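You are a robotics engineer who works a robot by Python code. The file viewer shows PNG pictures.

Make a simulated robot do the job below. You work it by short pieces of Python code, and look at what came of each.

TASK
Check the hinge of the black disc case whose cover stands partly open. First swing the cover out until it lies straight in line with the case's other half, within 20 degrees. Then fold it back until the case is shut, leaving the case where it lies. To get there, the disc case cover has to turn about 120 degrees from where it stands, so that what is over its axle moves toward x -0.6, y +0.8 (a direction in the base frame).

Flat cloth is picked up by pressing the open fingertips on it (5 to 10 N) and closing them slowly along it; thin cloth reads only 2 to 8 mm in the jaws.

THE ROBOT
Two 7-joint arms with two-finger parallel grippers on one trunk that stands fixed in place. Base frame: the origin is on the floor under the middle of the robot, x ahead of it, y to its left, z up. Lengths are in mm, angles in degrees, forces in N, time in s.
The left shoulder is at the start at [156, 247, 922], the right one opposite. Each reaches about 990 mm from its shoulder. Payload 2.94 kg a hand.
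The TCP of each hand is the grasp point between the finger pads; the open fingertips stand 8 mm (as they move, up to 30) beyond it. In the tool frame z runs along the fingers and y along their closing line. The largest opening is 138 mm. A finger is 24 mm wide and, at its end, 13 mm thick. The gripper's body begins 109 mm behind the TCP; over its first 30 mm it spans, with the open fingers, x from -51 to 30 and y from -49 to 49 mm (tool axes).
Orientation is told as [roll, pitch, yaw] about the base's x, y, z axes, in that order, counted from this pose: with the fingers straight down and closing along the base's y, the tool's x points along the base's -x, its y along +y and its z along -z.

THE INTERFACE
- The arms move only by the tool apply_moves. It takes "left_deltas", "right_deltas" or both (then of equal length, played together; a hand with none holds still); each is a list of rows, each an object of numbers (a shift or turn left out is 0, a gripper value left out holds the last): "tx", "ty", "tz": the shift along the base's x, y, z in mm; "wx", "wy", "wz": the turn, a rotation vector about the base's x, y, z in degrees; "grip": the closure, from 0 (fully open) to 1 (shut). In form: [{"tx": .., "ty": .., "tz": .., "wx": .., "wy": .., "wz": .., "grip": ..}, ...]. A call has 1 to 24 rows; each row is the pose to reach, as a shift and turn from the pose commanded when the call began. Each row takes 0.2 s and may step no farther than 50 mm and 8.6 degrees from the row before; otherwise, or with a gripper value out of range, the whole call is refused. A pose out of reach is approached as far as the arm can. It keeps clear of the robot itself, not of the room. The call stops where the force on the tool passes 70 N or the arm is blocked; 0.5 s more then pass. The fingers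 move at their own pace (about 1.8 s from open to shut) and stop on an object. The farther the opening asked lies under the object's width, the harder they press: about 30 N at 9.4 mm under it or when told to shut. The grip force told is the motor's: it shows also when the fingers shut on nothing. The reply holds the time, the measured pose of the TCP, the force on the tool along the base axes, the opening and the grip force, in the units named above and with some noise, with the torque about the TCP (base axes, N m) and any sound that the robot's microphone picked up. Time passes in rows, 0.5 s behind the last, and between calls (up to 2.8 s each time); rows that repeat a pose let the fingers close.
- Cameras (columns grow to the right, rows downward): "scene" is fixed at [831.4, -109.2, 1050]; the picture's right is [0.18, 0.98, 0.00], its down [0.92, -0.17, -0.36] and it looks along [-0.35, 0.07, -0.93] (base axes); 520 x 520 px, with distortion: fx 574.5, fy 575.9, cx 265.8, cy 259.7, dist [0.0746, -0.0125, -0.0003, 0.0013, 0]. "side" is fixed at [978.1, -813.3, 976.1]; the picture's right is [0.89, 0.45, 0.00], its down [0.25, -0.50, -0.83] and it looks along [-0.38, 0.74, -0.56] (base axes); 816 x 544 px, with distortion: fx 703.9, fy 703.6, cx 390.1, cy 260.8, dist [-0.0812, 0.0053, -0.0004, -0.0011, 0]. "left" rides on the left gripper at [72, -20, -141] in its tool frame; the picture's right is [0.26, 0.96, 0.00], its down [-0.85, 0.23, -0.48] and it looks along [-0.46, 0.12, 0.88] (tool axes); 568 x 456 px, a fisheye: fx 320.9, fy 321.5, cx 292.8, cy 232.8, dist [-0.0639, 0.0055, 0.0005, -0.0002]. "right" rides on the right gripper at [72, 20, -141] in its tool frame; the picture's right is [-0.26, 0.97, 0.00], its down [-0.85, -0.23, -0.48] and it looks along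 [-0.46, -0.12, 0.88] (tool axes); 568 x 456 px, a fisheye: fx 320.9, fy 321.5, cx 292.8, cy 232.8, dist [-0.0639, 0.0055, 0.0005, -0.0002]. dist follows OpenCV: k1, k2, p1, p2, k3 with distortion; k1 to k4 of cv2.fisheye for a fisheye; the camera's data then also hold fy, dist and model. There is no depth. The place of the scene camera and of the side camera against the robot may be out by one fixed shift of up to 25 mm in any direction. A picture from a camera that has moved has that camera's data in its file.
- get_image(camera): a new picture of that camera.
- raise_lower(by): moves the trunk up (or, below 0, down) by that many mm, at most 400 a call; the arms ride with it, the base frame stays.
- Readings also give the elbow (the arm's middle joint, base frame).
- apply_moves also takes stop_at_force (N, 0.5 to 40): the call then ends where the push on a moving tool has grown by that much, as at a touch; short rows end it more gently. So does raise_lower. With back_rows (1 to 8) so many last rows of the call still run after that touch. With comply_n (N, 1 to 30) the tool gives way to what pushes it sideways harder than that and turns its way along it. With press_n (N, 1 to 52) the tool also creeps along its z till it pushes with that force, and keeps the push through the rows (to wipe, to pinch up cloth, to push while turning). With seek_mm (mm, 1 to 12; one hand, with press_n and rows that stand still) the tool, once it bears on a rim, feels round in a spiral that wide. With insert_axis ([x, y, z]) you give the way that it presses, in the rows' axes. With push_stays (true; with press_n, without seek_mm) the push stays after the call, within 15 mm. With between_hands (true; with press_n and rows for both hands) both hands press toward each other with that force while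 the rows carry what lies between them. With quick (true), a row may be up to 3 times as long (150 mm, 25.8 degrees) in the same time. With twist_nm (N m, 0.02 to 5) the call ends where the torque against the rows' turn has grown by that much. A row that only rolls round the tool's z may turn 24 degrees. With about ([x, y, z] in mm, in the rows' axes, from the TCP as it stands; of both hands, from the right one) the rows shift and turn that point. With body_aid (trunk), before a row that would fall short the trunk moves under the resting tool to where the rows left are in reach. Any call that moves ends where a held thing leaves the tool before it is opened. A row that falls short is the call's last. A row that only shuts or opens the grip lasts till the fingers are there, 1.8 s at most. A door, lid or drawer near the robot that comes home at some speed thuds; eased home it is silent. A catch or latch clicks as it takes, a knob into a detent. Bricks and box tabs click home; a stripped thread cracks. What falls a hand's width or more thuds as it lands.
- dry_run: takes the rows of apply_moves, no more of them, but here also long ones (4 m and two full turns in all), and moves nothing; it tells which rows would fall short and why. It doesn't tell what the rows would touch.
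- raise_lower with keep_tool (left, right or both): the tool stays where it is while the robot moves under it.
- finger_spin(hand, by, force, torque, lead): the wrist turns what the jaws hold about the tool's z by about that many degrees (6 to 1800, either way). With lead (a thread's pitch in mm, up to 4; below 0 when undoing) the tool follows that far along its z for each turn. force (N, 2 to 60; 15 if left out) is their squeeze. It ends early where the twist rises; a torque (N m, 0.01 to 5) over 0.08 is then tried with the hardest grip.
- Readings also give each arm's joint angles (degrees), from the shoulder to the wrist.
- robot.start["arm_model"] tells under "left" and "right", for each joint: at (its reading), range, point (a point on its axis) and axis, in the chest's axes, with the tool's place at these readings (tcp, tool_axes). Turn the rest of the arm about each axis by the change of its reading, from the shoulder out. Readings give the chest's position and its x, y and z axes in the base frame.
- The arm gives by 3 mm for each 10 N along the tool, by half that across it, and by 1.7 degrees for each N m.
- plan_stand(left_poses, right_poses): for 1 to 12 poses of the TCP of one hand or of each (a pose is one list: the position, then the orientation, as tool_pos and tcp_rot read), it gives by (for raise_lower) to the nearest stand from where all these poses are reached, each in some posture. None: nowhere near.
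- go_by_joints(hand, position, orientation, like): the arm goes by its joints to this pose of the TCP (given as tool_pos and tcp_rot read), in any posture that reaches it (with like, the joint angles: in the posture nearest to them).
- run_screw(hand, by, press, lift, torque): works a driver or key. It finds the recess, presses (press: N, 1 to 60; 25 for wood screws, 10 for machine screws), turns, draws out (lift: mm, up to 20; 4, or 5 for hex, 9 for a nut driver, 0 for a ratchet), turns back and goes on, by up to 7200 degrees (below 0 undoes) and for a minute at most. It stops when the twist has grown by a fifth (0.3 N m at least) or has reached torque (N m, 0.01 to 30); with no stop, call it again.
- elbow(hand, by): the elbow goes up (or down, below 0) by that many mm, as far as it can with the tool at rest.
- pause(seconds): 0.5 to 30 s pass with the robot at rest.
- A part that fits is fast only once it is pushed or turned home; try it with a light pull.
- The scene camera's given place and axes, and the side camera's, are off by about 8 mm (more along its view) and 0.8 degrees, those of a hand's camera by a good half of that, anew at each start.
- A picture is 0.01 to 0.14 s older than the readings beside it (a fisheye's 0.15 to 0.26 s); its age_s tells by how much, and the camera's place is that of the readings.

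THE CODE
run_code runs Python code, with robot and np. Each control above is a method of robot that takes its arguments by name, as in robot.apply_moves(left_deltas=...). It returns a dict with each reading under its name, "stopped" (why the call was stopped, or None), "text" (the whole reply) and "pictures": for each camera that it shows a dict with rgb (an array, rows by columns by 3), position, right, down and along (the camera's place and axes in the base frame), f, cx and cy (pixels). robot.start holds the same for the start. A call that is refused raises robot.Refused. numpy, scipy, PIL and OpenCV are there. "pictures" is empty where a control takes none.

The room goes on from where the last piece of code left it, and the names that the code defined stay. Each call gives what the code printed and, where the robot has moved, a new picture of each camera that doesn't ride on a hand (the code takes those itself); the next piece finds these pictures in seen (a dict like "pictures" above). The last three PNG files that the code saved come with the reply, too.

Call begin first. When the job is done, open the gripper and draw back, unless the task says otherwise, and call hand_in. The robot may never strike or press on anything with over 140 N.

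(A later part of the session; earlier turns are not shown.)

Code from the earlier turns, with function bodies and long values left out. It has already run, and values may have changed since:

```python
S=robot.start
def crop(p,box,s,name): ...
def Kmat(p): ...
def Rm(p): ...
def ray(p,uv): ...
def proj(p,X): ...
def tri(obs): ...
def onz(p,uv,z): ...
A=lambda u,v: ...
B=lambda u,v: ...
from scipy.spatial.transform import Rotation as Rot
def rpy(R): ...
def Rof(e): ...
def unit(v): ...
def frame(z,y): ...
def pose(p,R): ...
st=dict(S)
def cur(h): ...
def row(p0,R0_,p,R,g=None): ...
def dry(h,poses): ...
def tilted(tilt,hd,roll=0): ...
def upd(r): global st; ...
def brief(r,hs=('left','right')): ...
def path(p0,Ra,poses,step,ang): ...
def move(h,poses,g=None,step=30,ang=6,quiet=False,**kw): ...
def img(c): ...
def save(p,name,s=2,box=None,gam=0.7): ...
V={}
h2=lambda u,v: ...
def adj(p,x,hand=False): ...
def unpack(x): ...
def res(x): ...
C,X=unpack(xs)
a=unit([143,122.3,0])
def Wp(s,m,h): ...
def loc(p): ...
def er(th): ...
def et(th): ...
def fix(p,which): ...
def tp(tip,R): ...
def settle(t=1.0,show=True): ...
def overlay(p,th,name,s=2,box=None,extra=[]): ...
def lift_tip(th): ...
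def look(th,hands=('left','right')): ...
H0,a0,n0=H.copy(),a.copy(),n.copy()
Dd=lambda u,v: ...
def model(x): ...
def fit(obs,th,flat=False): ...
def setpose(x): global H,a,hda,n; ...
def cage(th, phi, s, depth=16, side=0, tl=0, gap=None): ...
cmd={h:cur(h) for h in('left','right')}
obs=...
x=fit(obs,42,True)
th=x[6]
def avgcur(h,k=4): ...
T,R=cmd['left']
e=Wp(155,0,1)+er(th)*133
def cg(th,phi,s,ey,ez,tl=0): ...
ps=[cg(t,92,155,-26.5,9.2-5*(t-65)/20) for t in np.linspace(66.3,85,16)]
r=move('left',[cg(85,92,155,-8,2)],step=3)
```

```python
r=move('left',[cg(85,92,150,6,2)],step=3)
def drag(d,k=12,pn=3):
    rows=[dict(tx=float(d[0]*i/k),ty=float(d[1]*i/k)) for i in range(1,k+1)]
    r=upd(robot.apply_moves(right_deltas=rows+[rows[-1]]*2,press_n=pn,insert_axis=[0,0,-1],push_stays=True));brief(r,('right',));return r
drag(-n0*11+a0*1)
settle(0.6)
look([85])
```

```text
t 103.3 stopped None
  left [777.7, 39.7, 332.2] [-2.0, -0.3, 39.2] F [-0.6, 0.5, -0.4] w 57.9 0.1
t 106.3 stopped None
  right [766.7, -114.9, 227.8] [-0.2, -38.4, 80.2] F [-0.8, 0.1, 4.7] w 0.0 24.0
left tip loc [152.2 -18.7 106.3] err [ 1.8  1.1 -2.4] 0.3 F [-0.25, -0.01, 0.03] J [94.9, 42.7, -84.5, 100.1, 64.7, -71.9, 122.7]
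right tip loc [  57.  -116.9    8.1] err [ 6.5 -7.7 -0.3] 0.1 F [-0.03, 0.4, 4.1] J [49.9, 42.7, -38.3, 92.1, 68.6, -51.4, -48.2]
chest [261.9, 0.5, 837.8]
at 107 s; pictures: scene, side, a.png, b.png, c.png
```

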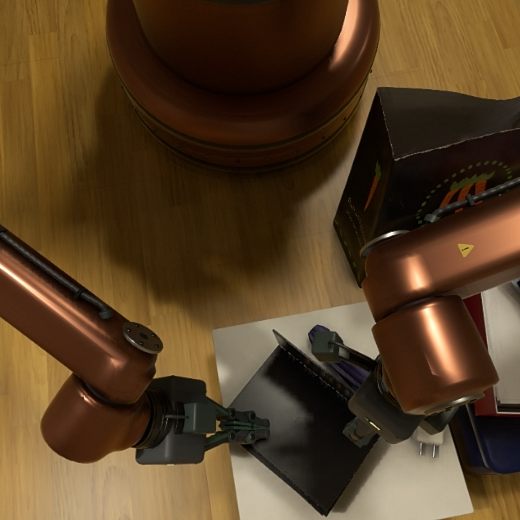

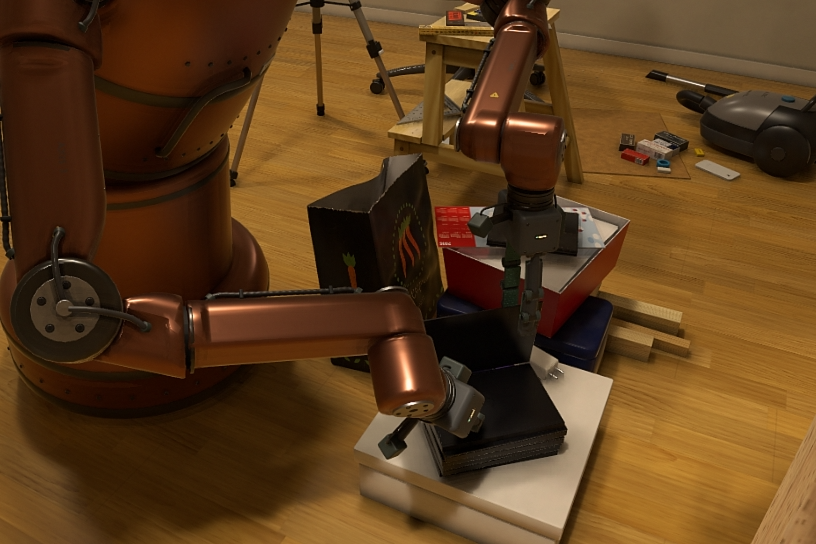

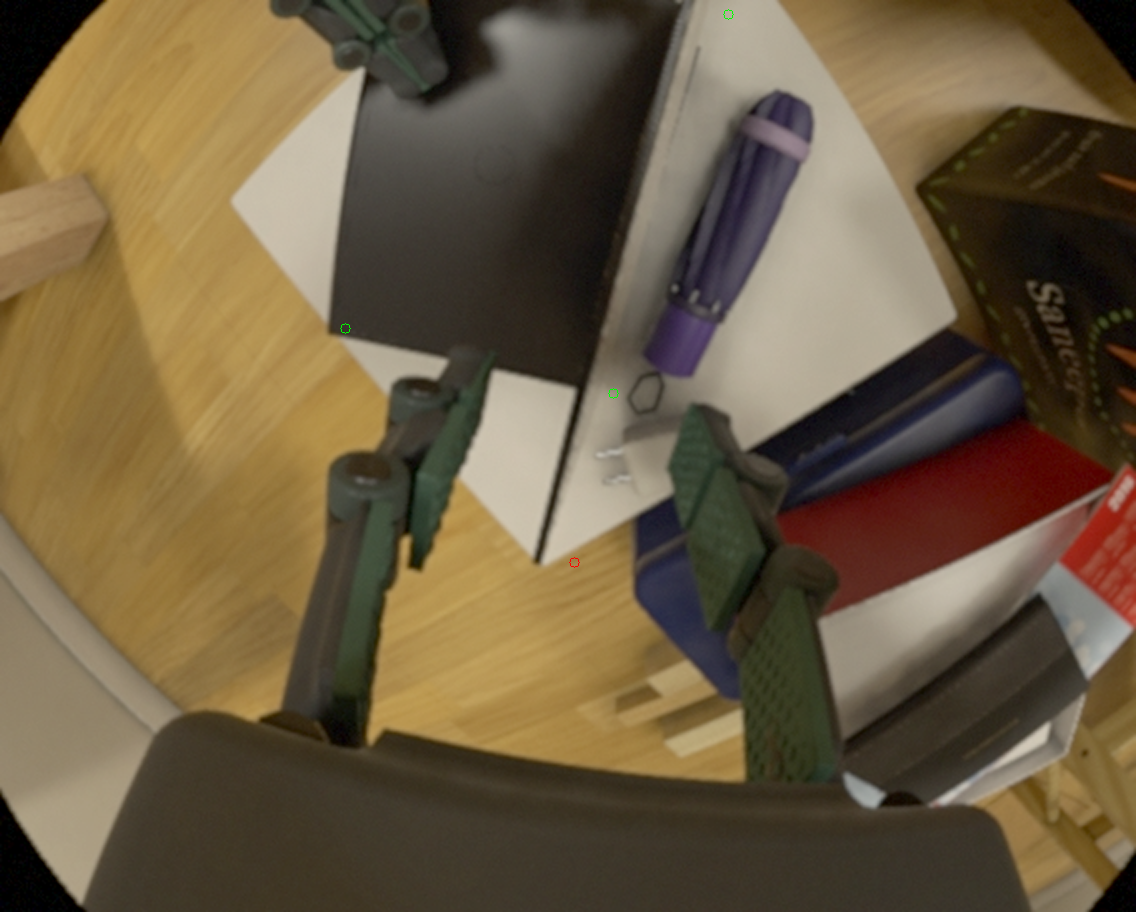

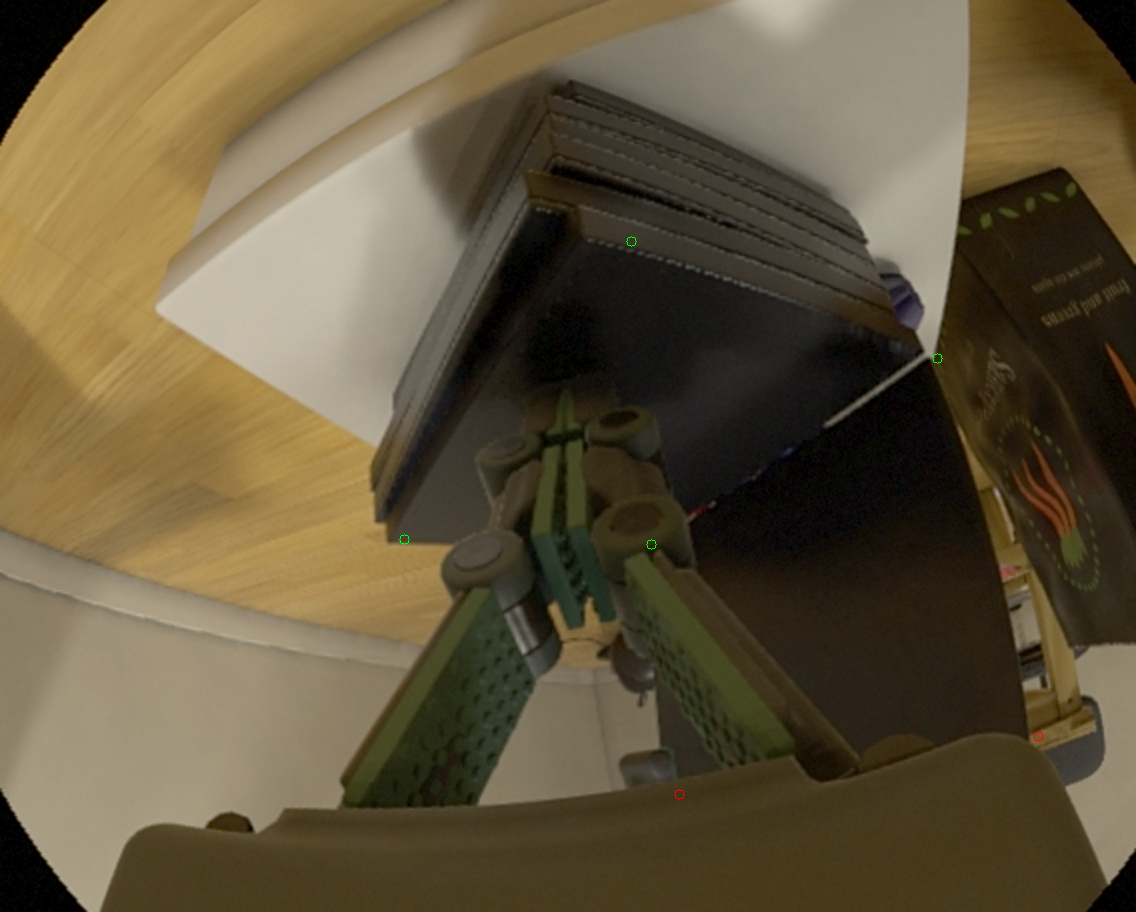

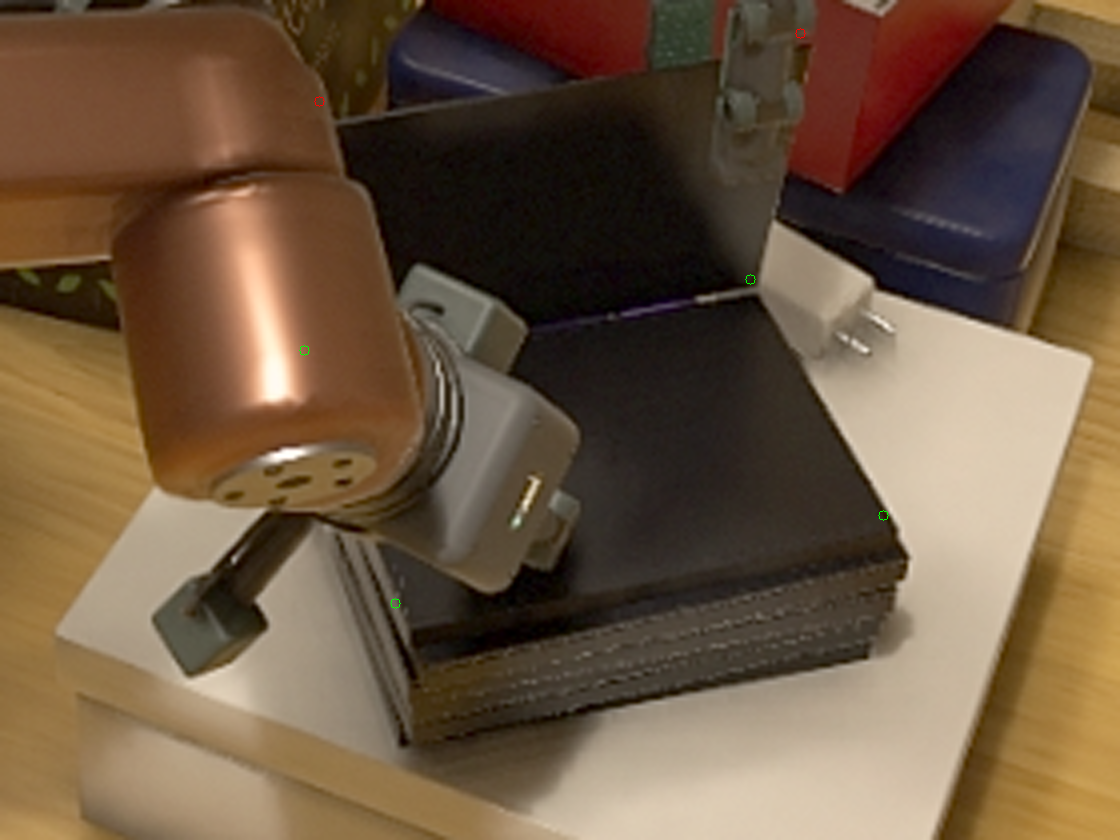

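```python
drag(-n0*11.5+a0*0.5)
r=upd(robot.apply_moves(right_deltas=[{}]*5,press_n=5,insert_axis=[0,0,-1],push_stays=True))
cmd['right']=cur('right')
settle(0.6)
setpose([0,0,0,0,0,0,85])
look([85])
V['scene']=fix(img('scene'),'scene')
overlay(V['scene'],[85],'b.png',4,(190,290,480,520))
```

```text
t 110.1 stopped None
  right [775.5, -124.0, 227.9] [0.0, -38.0, 79.7] F [0.6, -0.7, 3.9] w 0.0 23.9
left tip loc [149.7 -17.9 106.9] err [-0.7  0.2 -1.8] 0.3 F [0.14, 0.12, -0.16] J [94.9, 42.7, -84.5, 100.1, 64.7, -71.9, 122.7]
right tip loc [  59.7 -129.6    8.4] err [0.1 1.7 0. ] 0.0 F [-0.71, 0.41, 5.21] J [50.9, 42.9, -38.0, 90.2, 70.2, -52.1, -49.6]
chest [260.9, 0.3, 837.7]
[667. -62. 198.] [0.8 0.6 0. ] 40.53854277876777
at 112 s; pictures: scene, side, a.png, c.png, b.png
```

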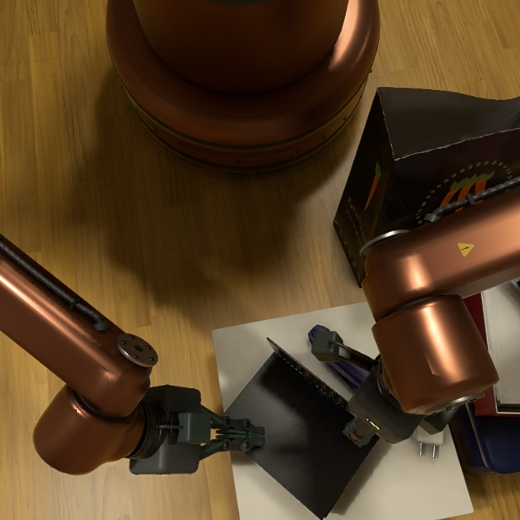

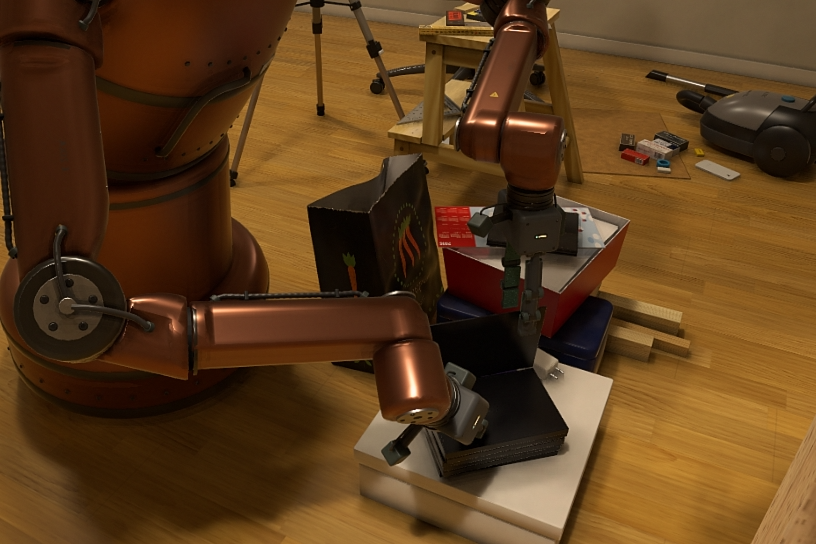

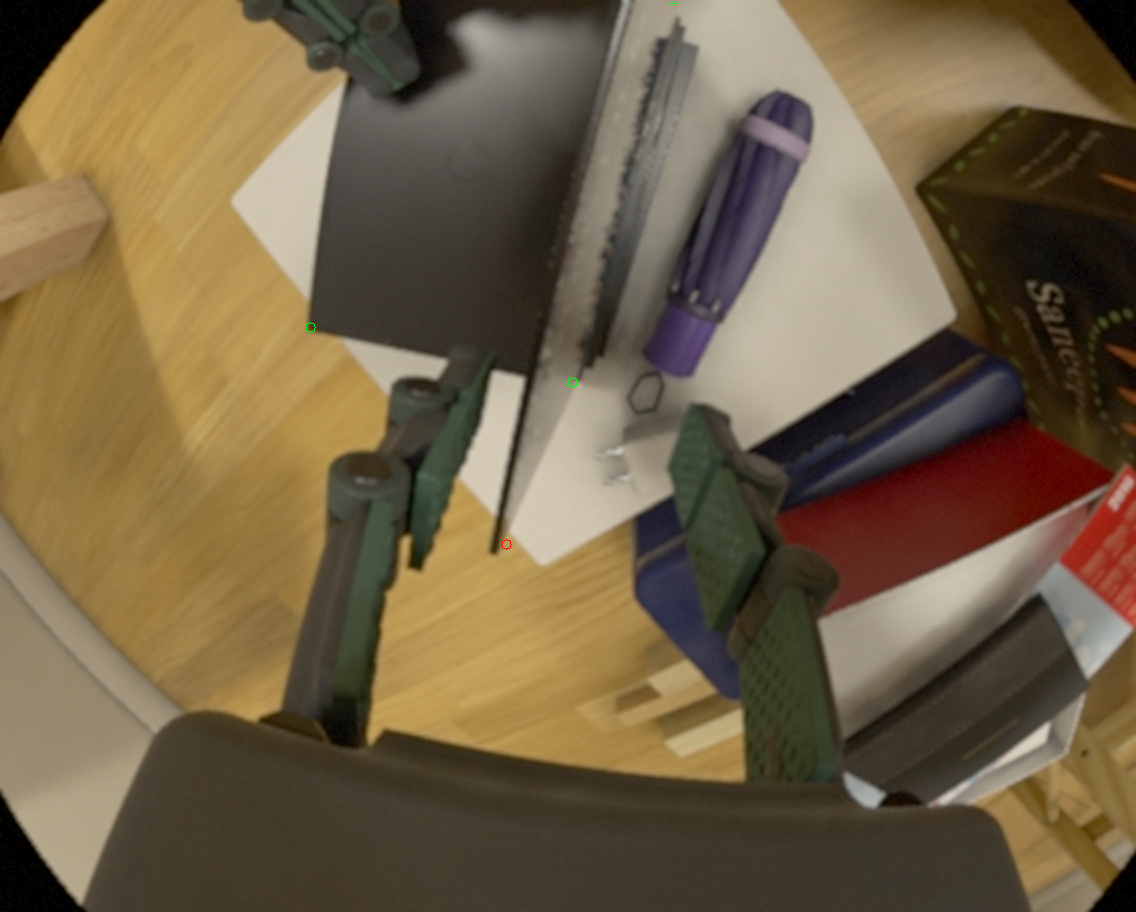

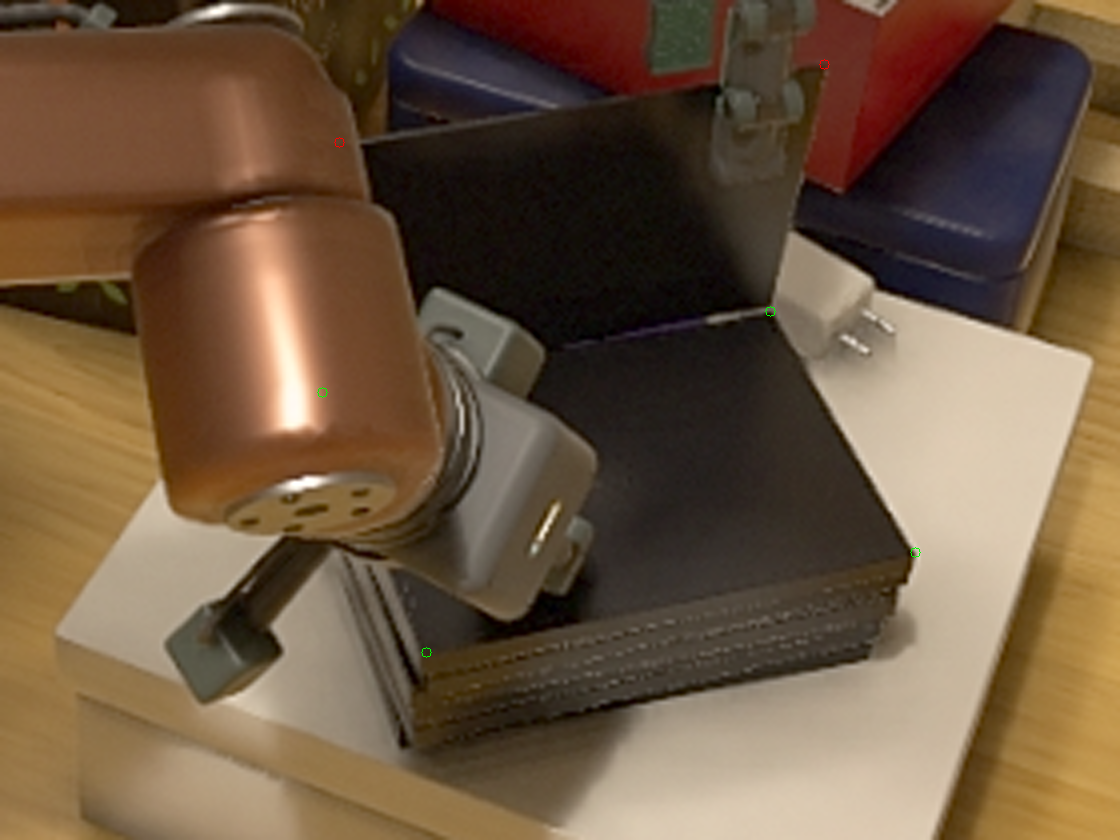

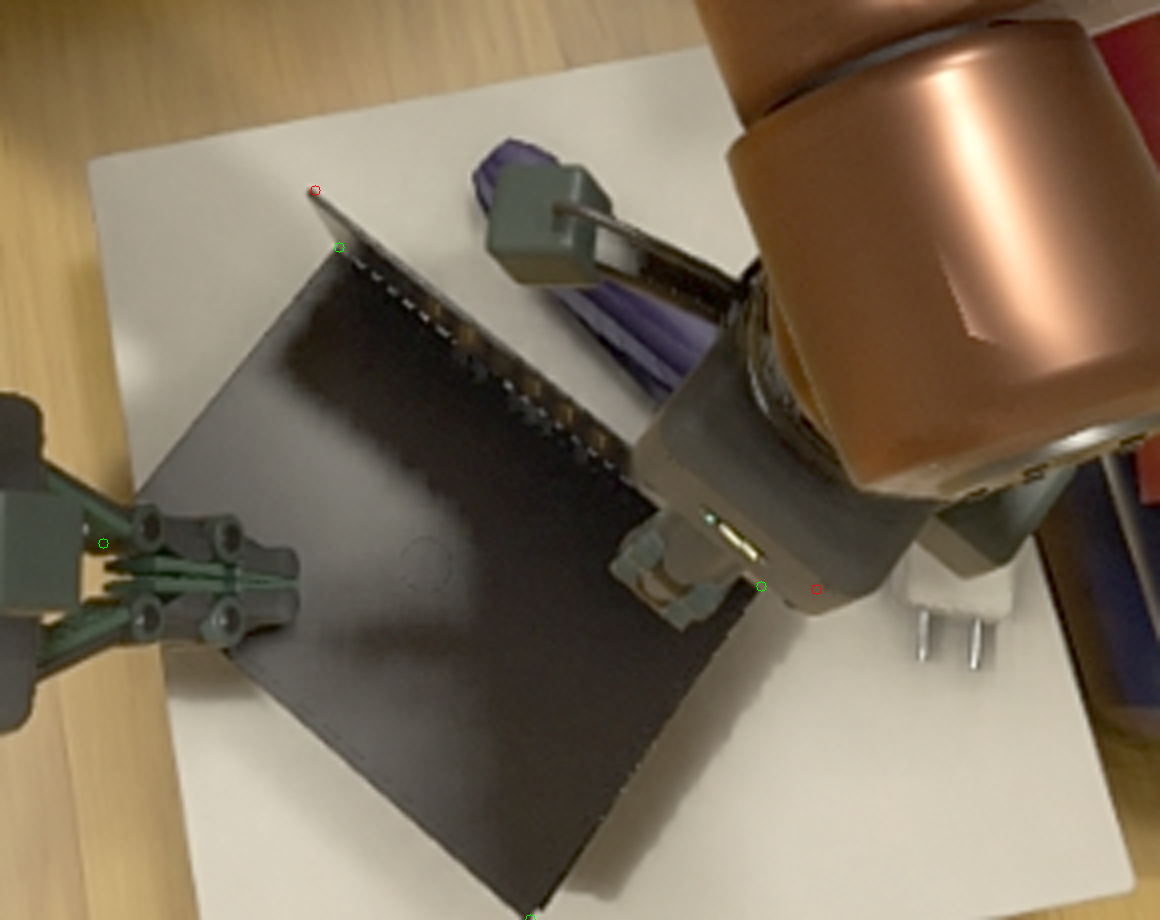

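```python
l4=fix(V['l4'],'left');lN=V['left'];r4=fix(V['r4'],'right')
ob={'redF':[(l4,h2(830,540)),(lN,h2(822,616)),(C['r2'],h2(808,731)),(C['l0'],h2(536,603))],
'cal':[(l4,h2(1119,446)),(lN,h2(1129,465)),(C['l0'],h2(653,376)),(C['sc'],(468,237)),(C['sd'],(437,246))],
'blk':[(l4,h2(878,624)),(C['l0'],h2(657,634)),(C['sd'],(578,255))],
'blk2':[(l4,h2(1047,524)),(lN,h2(1039,594)),(C['l0'],h2(675,483)),(C['sd'],(487,244))]}
for k,o in ob.items():print(k,*tri(o))
def seg(p,q,k=30):return np.linspace(p,q,k)
OB={'bag':np.vstack([seg((473,141,357),(448,422,345)),seg((473,141,357),(536,128,0)),seg((473,141,357),(336,157,328)),seg((490,250,250),(500,136,220))]),
'red':np.vstack([seg((807,211,246),(570,268,246)),seg((807,211,246),(800,215,125)),seg((565,255,265),(700,270,265)),seg((640,300,285),(790,275,285))]),
'umb':seg((629,11,152),(770,110,150))}
def boxpts(x,y,z):return np.array([[i,j,k] for i in np.linspace(*x,5) for j in np.linspace(*y,5) for k in np.linspace(*z,6)])
GP=np.vstack([boxpts((-19,19),(-40,40),(-60,26)),boxpts((-15,15),(-52,52),(-109,-60)),boxpts((-51,45),(-50,50),(-185,-109)),boxpts((-82,-45),(-24,24),(-178,-128)),boxpts((62,108),(-48,-2),(-185,-138)),boxpts((-55,55),(-55,55),(-310,-185))])
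from scipy.spatial import cKDTree
def clear(p,R): 
    t=cKDTree(p+GP@R.T);return {k:int(t.query(v)[0].min()) for k,v in OB.items()}
for phi in(125,132,140):
  for s in(70,95,120):
    for tl in(0,):
      p,R=cg(177,phi,s,15,8,tl);print(phi,s,tl,p,clear(p,R))
```

```text
redF [793.2 206.8 252. ] [14.8, 28.0, 11.5, 6.1]
cal [562.7 248.8 250.4] [4.9, 2.0, 2.1, 1.1, 4.1]
blk [806.7 331.6 254.5] [1.9, 0.9, 1.7]
blk2 [644.  292.6 254.2] [2.3, 2.9, 0.6, 1.9]
125 70 0 [638.9  78.6 221.1] {'bag': 20, 'red': 68, 'umb': 58}
125 95 0 [657.9  94.8 221.1] {'bag': 39, 'red': 56, 'umb': 59}
125 120 0 [676.9 111.1 221.1] {'bag': 58, 'red': 44, 'umb': 61}
132 70 0 [637.6  80.  221.9] {'bag': 6, 'red': 52, 'umb': 60}
132 95 0 [656.6  96.3 221.9] {'bag': 20, 'red': 41, 'umb': 61}
132 120 0 [675.6 112.5 221.9] {'bag': 39, 'red': 30, 'umb': 63}
140 70 0 [636.2  81.8 222.6] {'bag': 3, 'red': 32, 'umb': 59}
140 95 0 [655.2  98.  222.6] {'bag': 6, 'red': 22, 'umb': 61}
140 120 0 [674.2 114.3 222.6] {'bag': 13, 'red': 12, 'umb': 63}
at 112 s; pictures: none, as the robot has not moved
```

```python
def fk(h,J=None):
    m=S['arm_model'][h];J=J if J is not None else st[h+'_joint angles']
    Ra=np.eye(3);t=np.zeros(3);pts=[];axs=[]
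    for i in range(7):
        p=Ra@np.array(m['point'][i])+t;ax=Ra@np.array(m['axis'][i]);pts.append(p);axs.append(ax)
        Q=Rot.from_rotvec(unit(ax)*(J[i]-m['at'][i]),degrees=True).as_matrix();Ra=Q@Ra;t=Q@(t-p)+p
    tcp=Ra@np.array(m['tcp'])+t
    Cc=np.array(st['chest axes']).T;c=np.array(st['chest position'])
    return [Cc@p+c for p in pts],[Cc@x for x in axs],Cc@tcp+c
def armclear(h='left'):
    P_,A_,tcp=fk(h)
    # forearm end: point of the J5 axis nearest the J6 axis
    M=np.array([A_[4],-A_[5]]).T;k=np.linalg.lstsq(M,P_[5]-P_[4],rcond=None)[0];fe=P_[4]+A_[4]*k[0]
    off=unit(fe-P_[5]);pts=np.vstack([seg(P_[3],fe),seg(P_[5],fe+off*45)])
    print('fk tcp',tcp,'wrist',P_[5],'fore end',fe,'elbow',P_[3],{k:int(cKDTree(pts).query(v)[0].min()-50) for k,v in OB.items()})
armclear()
G=36.;gL=1-G/138
r=move('left',[cg(85,92,135,0,6)],step=3)
r=move('left',[cmd['left']],g=gL)
def sched(t): # tool lean for cover angle t
    return 92+np.clip((t-85)/(174-85),0,1)*(124-92)
def arcp(t,ey=0,ez=8): return cg(t,sched(t),135,ey,ez)
print(dry('left',[arcp(t) for t in np.linspace(88,174,24)]))
r=move('left',[arcp(t) for t in np.linspace(86.7,125,24)],step=6,ang=2,stop_at_force=4);brief(r)
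settle(0.6);armclear()
look([115,120,125,130,135])
```

```text
fk tcp [778.8  39.  332.4] wrist [771.9  45.1 589.2] fore end [706.8  37.7 587.6] elbow [638.3 359.3 698.4] {'bag': 266, 'red': 318, 'umb': 384}
t 114.4 stopped None
  left [778.7, 19.2, 335.2] [-1.6, -0.2, 40.8] F [-0.4, 0.7, 0.1] w 57.9 0.0
t 115.3 stopped None
  left [778.4, 18.1, 335.8] [-1.8, -0.4, 40.4] F [0.2, -0.3, -0.7] w 35.7 0.1
every row is in reach
t 121.0 stopped None
  left [720.0, 83.9, 316.5] [-16.0, -0.2, 40.4] F [-0.4, 0.1, 0.2] w 35.7 0.0
t 121.0 stopped None
  left [720.0, 83.9, 316.5] [-16.0, -0.2, 40.4] F [-0.4, 0.1, 0.2] w 35.7 0.0
  right [775.6, -122.6, 227.8] [-0.1, -37.8, 79.9] F [0.8, -0.8, 4.9] w 0.0 23.6
left tip loc [135.1  69.2  92.1] err [ 1.3 -1.4  0.5] 0.5 F [-0.08, -0.16, 0.34] J [80.4, 56.5, -83.8, 117.8, 41.0, -60.0, 132.4]
right tip loc [  55.9 -106.1    8.5] err [-0.3  1.9  0.1] 0.3 F [0.03, -0.03, 4.37] J [50.8, 42.8, -38.0, 90.1, 70.2, -52.0, -49.8]
chest [259.7, 0.1, 837.5]
fk tcp [720.2  86.2 314.7] wrist [673.1 139.1 561.8] fore end [608.7 139.9 549.3] elbow [567.6 461.2 673.9] {'bag': 155, 'red': 248, 'umb': 364}
at 122 s; pictures: scene, side, a.png, b.png, c.png
```

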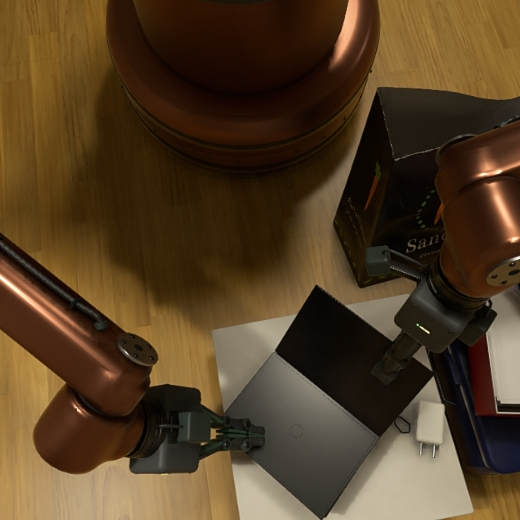

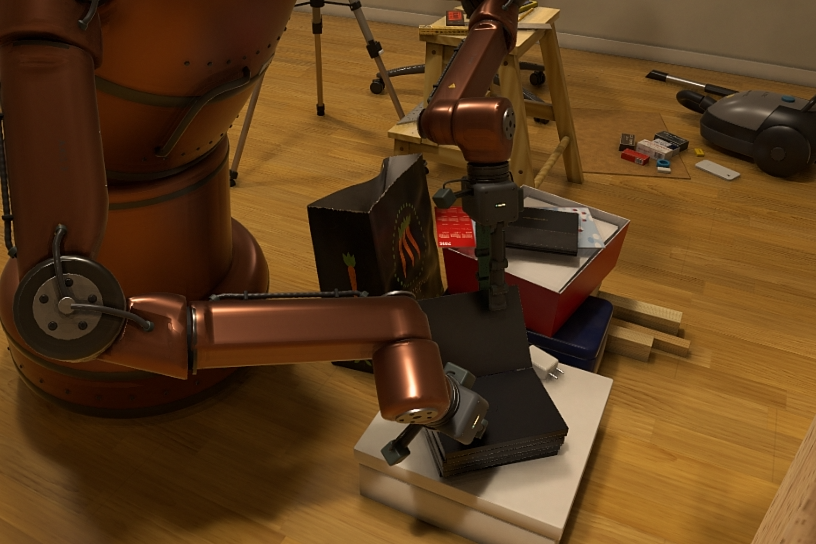

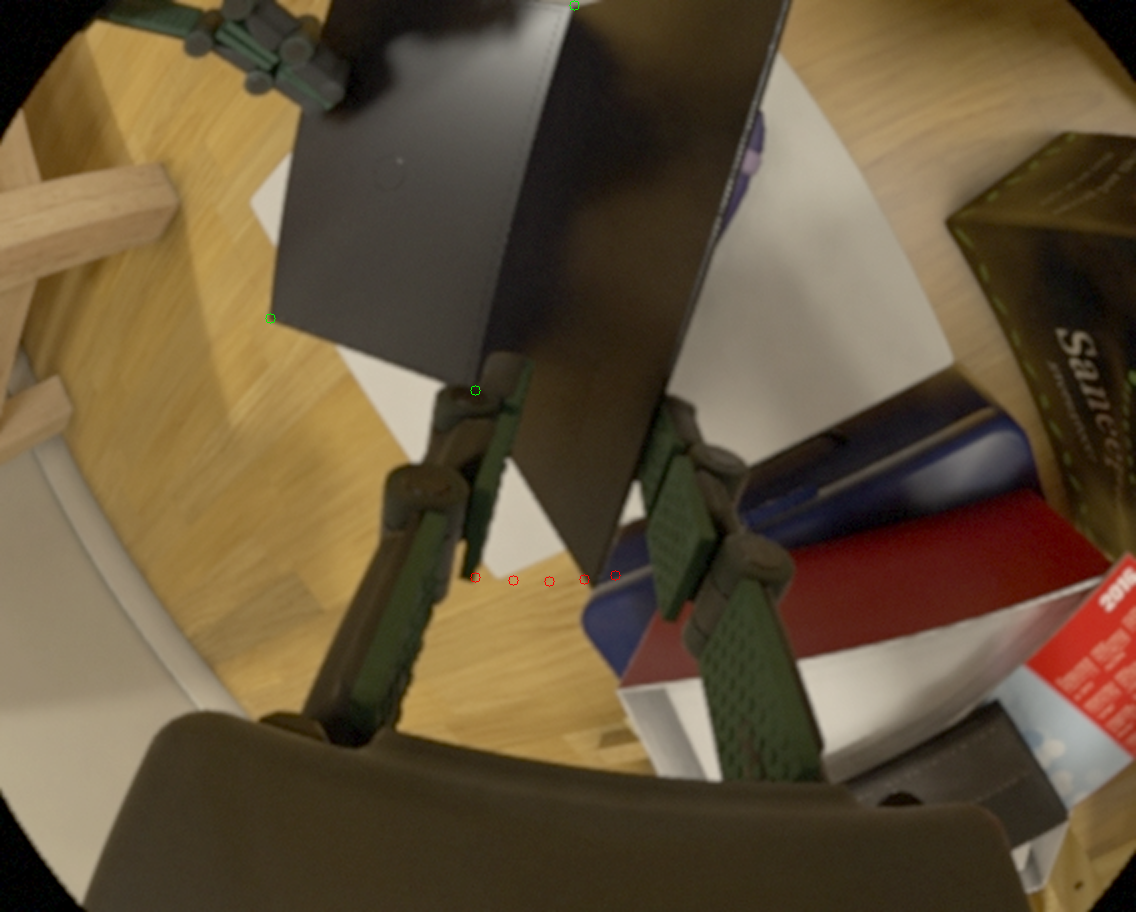

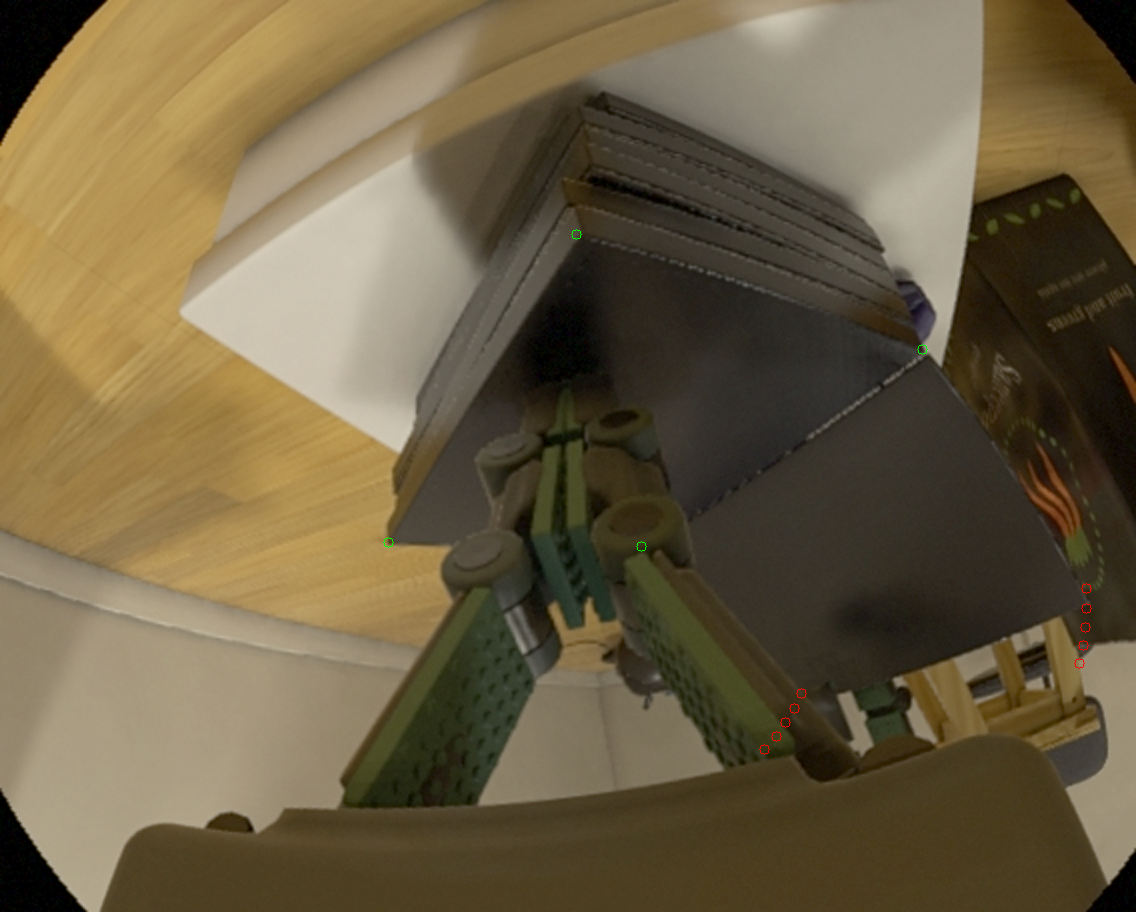

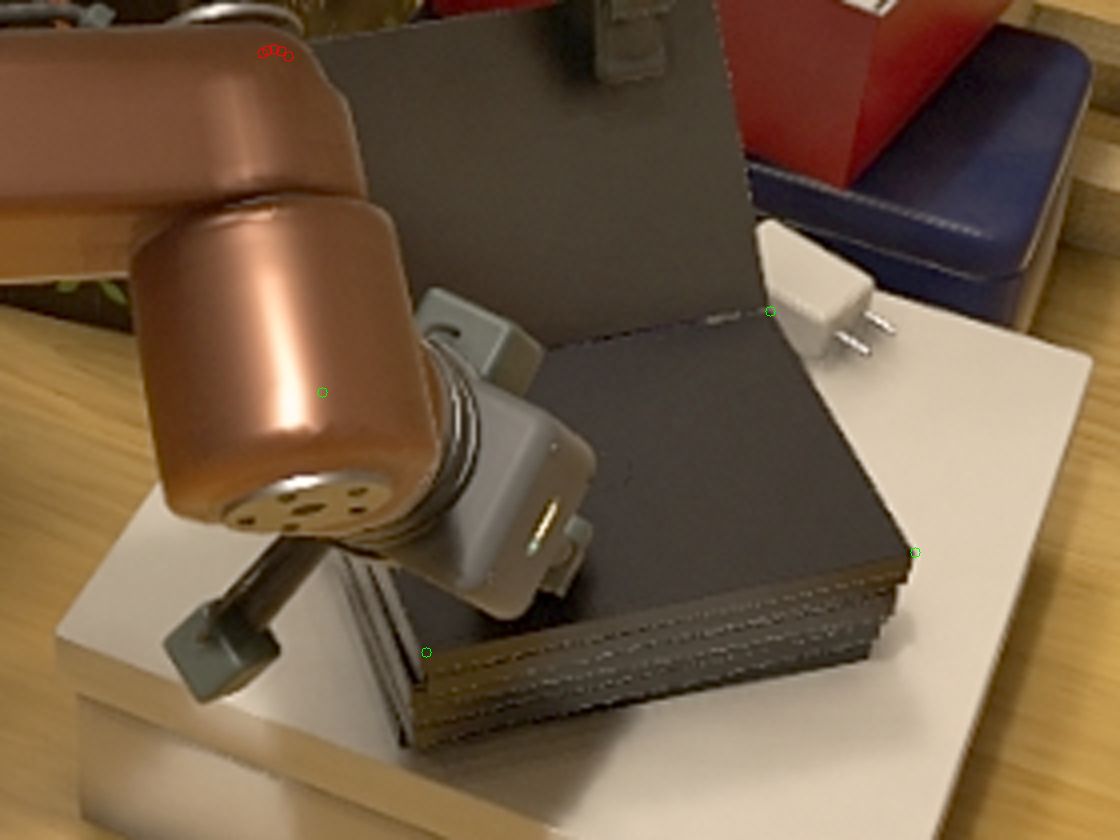

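```python
T,R=cmd['left'];e=Wp(135,0,1)+er(131.5)*133;et0=R.T@(e-T);print(et0)
def sch2(t): return np.interp(t,[131.5,172],[sched(125),128])
def arc2(t): return cg(t,sch2(t),135,np.interp(t,[131.5,138],[et0[1],16]),np.interp(t,[131.5,145],[et0[2],6]))
print(clear(*arc2(172)),clear(*arc2(176)))
r=move('left',[arc2(t) for t in np.linspace(132.5,155,22)],step=6,ang=2,stop_at_force=4);brief(r)
settle(0.6);armclear()
look([150,155,160,165])
```

```text
[ 0.  14.  13.6]
{'bag': 65, 'red': 39, 'umb': 70} {'bag': 62, 'red': 33, 'umb': 63}
t 126.6 stopped None
  left [699.9, 111.2, 267.0] [-28.9, 0.1, 41.0] F [-0.2, 0.3, 0.1] w 35.7 0.4
t 126.6 stopped None
  left [699.9, 111.2, 267.0] [-28.9, 0.1, 41.0] F [-0.2, 0.3, 0.1] w 35.7 0.4
  right [775.2, -123.3, 227.0] [-0.2, -38.0, 80.0] F [-0.2, 0.0, 5.2] w 0.0 23.9
left tip loc [138.   97.1  45.6] err [ 1.7  2.4 -1. ] 0.5 F [-0.39, -0.02, -0.15] J [62.3, 59.8, -78.1, 114.8, 18.9, -43.4, 134.3]
right tip loc [  55.2 -106.4    7.7] err [-0.7  1.2 -0.7] 0.2 F [0.03, 0.1, 4.54] J [50.9, 42.7, -37.9, 89.9, 70.4, -52.0, -50.1]
chest [258.7, 0.1, 837.8]
fk tcp [700.8 112.1 267.8] wrist [619.2 205.7 492.8] fore end [557.5 205.2 470.6] elbow [486.6 505.  630.5] {'bag': 61, 'red': 153, 'umb': 326}
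at 127 s; pictures: scene, side, a.png, b.png, c.png
```

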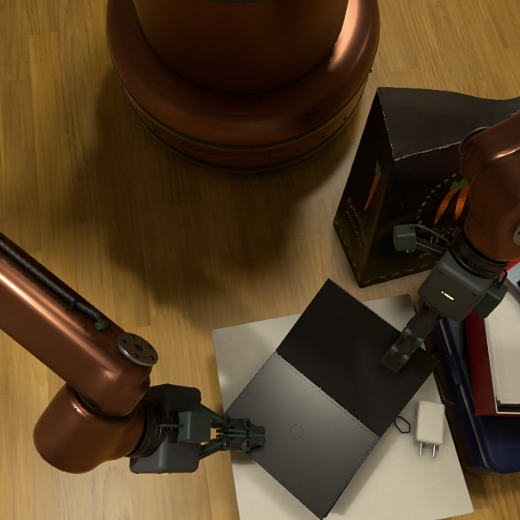

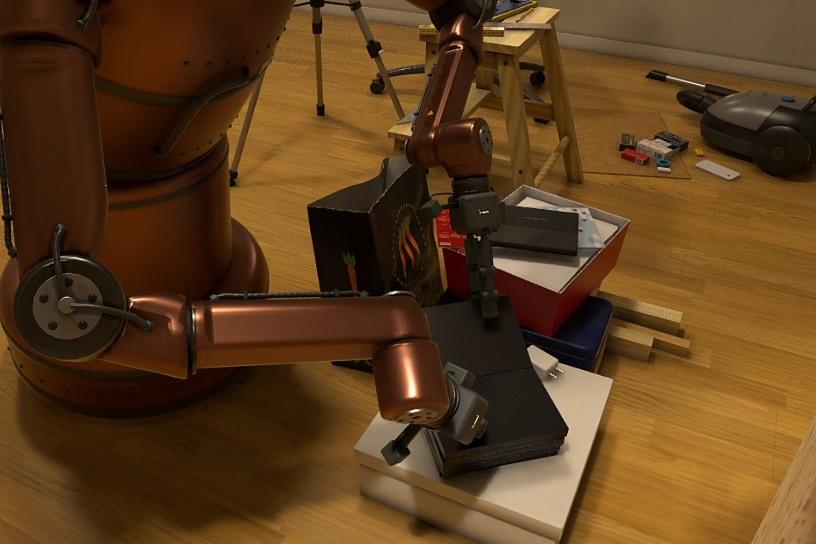

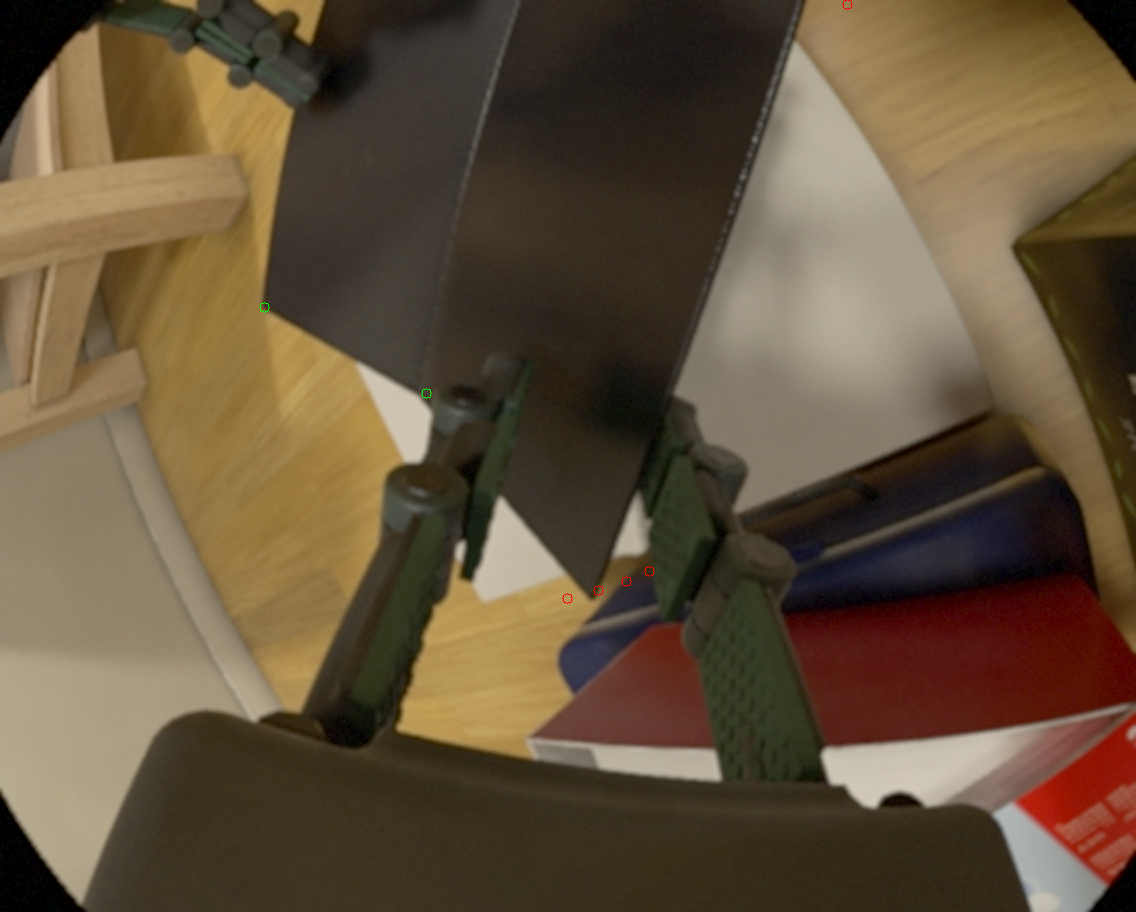

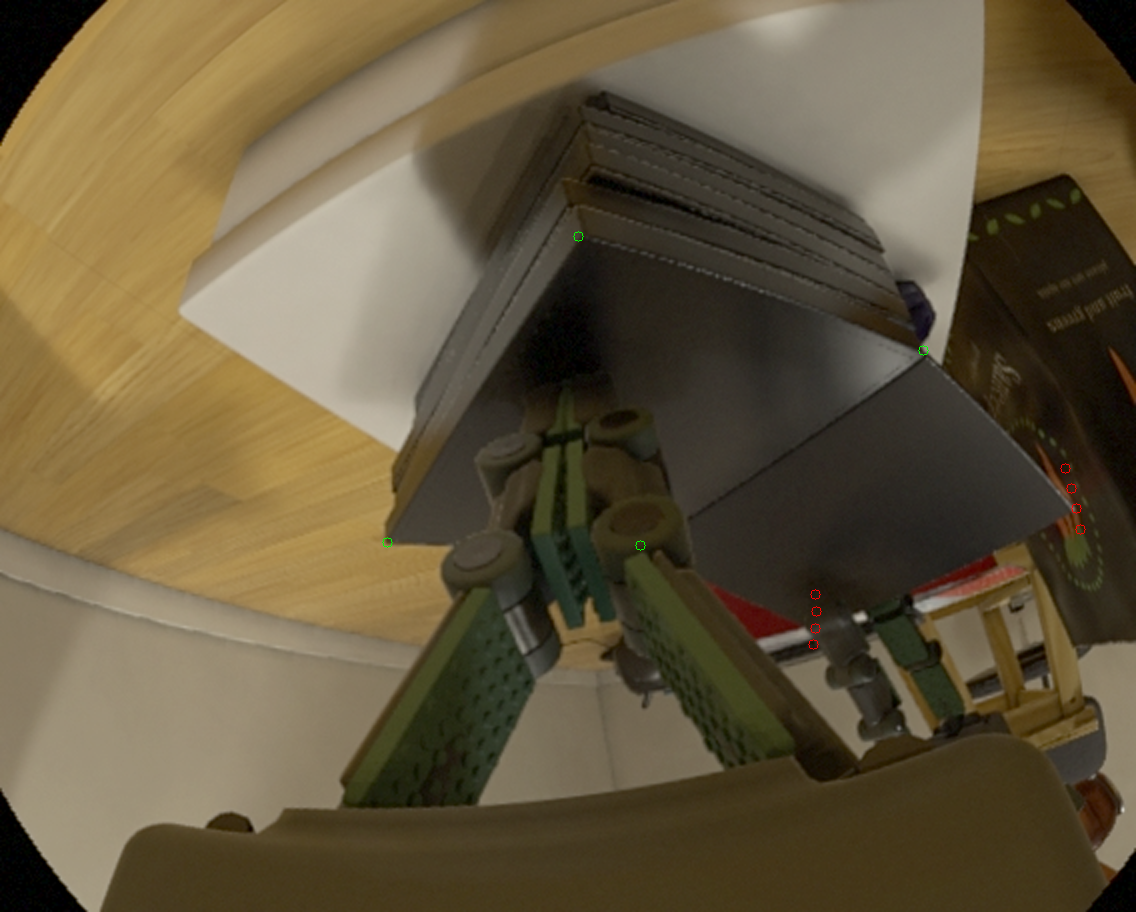

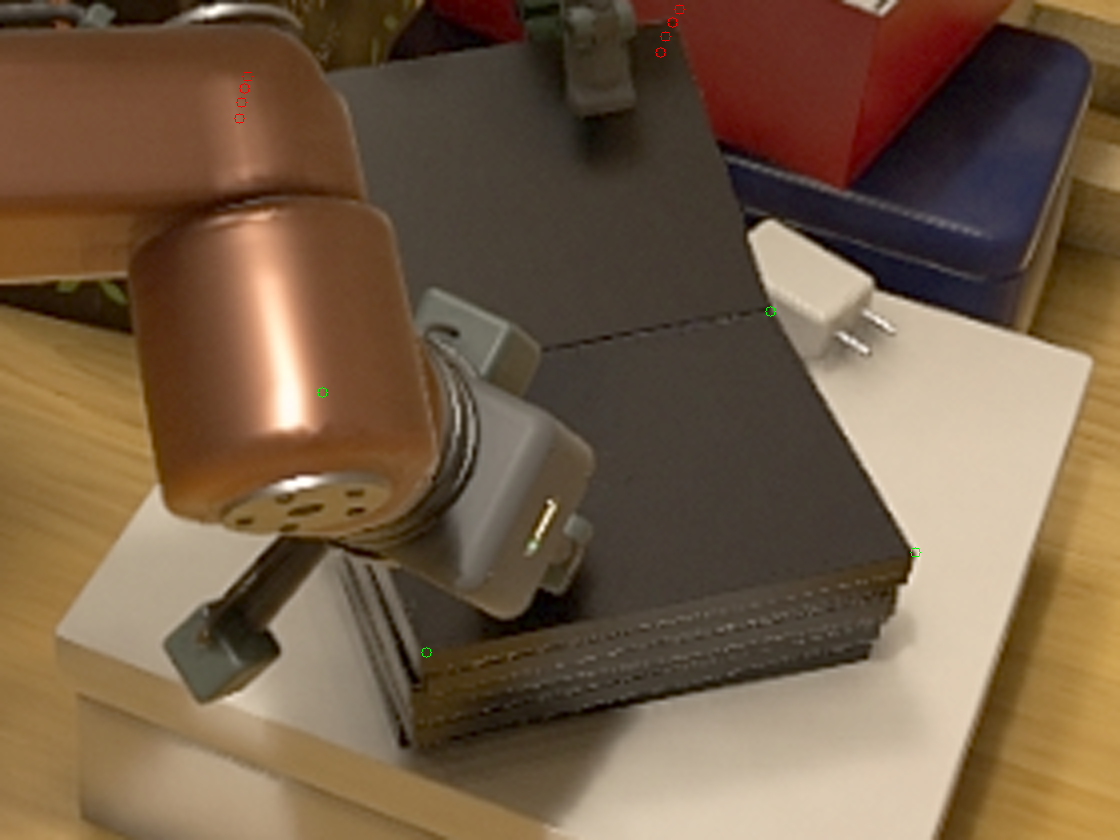

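```python
ph0=sch2(155);print(ph0)
def arc3(t,ez=6): return cg(t,np.interp(t,[155,175],[ph0,122]),135,16,ez,np.interp(t,[155,165,175],[0,-6,-9]))
for t in(165,170,175):print(t,clear(*arc3(t)))
r=move('left',[arc3(t) for t in np.linspace(155.6,165,16)],step=6,ang=2,stop_at_force=4);brief(r)
settle(0.6);armclear()
look([160,165,170,175])
```

```text
118.92578721043141
165 {'bag': 105, 'red': 59, 'umb': 80}
170 {'bag': 100, 'red': 47, 'umb': 71}
175 {'bag': 97, 'red': 36, 'umb': 62}
t 131.1 stopped None
  left [695.7, 117.4, 246.1] [-30.4, 5.0, 37.8] F [-0.7, 0.0, -0.1] w 35.7 0.0
t 131.1 stopped None
  left [695.7, 117.4, 246.1] [-30.4, 5.0, 37.8] F [-0.7, 0.0, -0.1] w 35.7 0.0
  right [775.1, -123.5, 227.0] [-0.2, -38.0, 80.0] F [0.4, -0.3, 4.9] w 0.0 24.2
left tip loc [135.3 102.8  23.2] err [ 2.7  0.6 -2.3] 0.3 F [0.32, 0.38, -0.01] J [61.7, 60.7, -78.3, 110.7, 26.5, -33.4, 126.8]
right tip loc [  55.1 -106.5    7.7] err [-0.7  1.  -0.7] 0.2 F [0.03, -0.07, 4.81] J [50.9, 42.7, -37.9, 89.9, 70.4, -52.0, -50.1]
chest [258.7, 0.1, 837.8]
fk tcp [695.5 117.3 246.3] wrist [631.9 232.8 466.9] fore end [568.4 226.5 451.9] elbow [482.7 509.7 633.2] {'bag': 55, 'red': 134, 'umb': 313}
at 132 s; pictures: scene, side, a.png, b.png, c.png
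```

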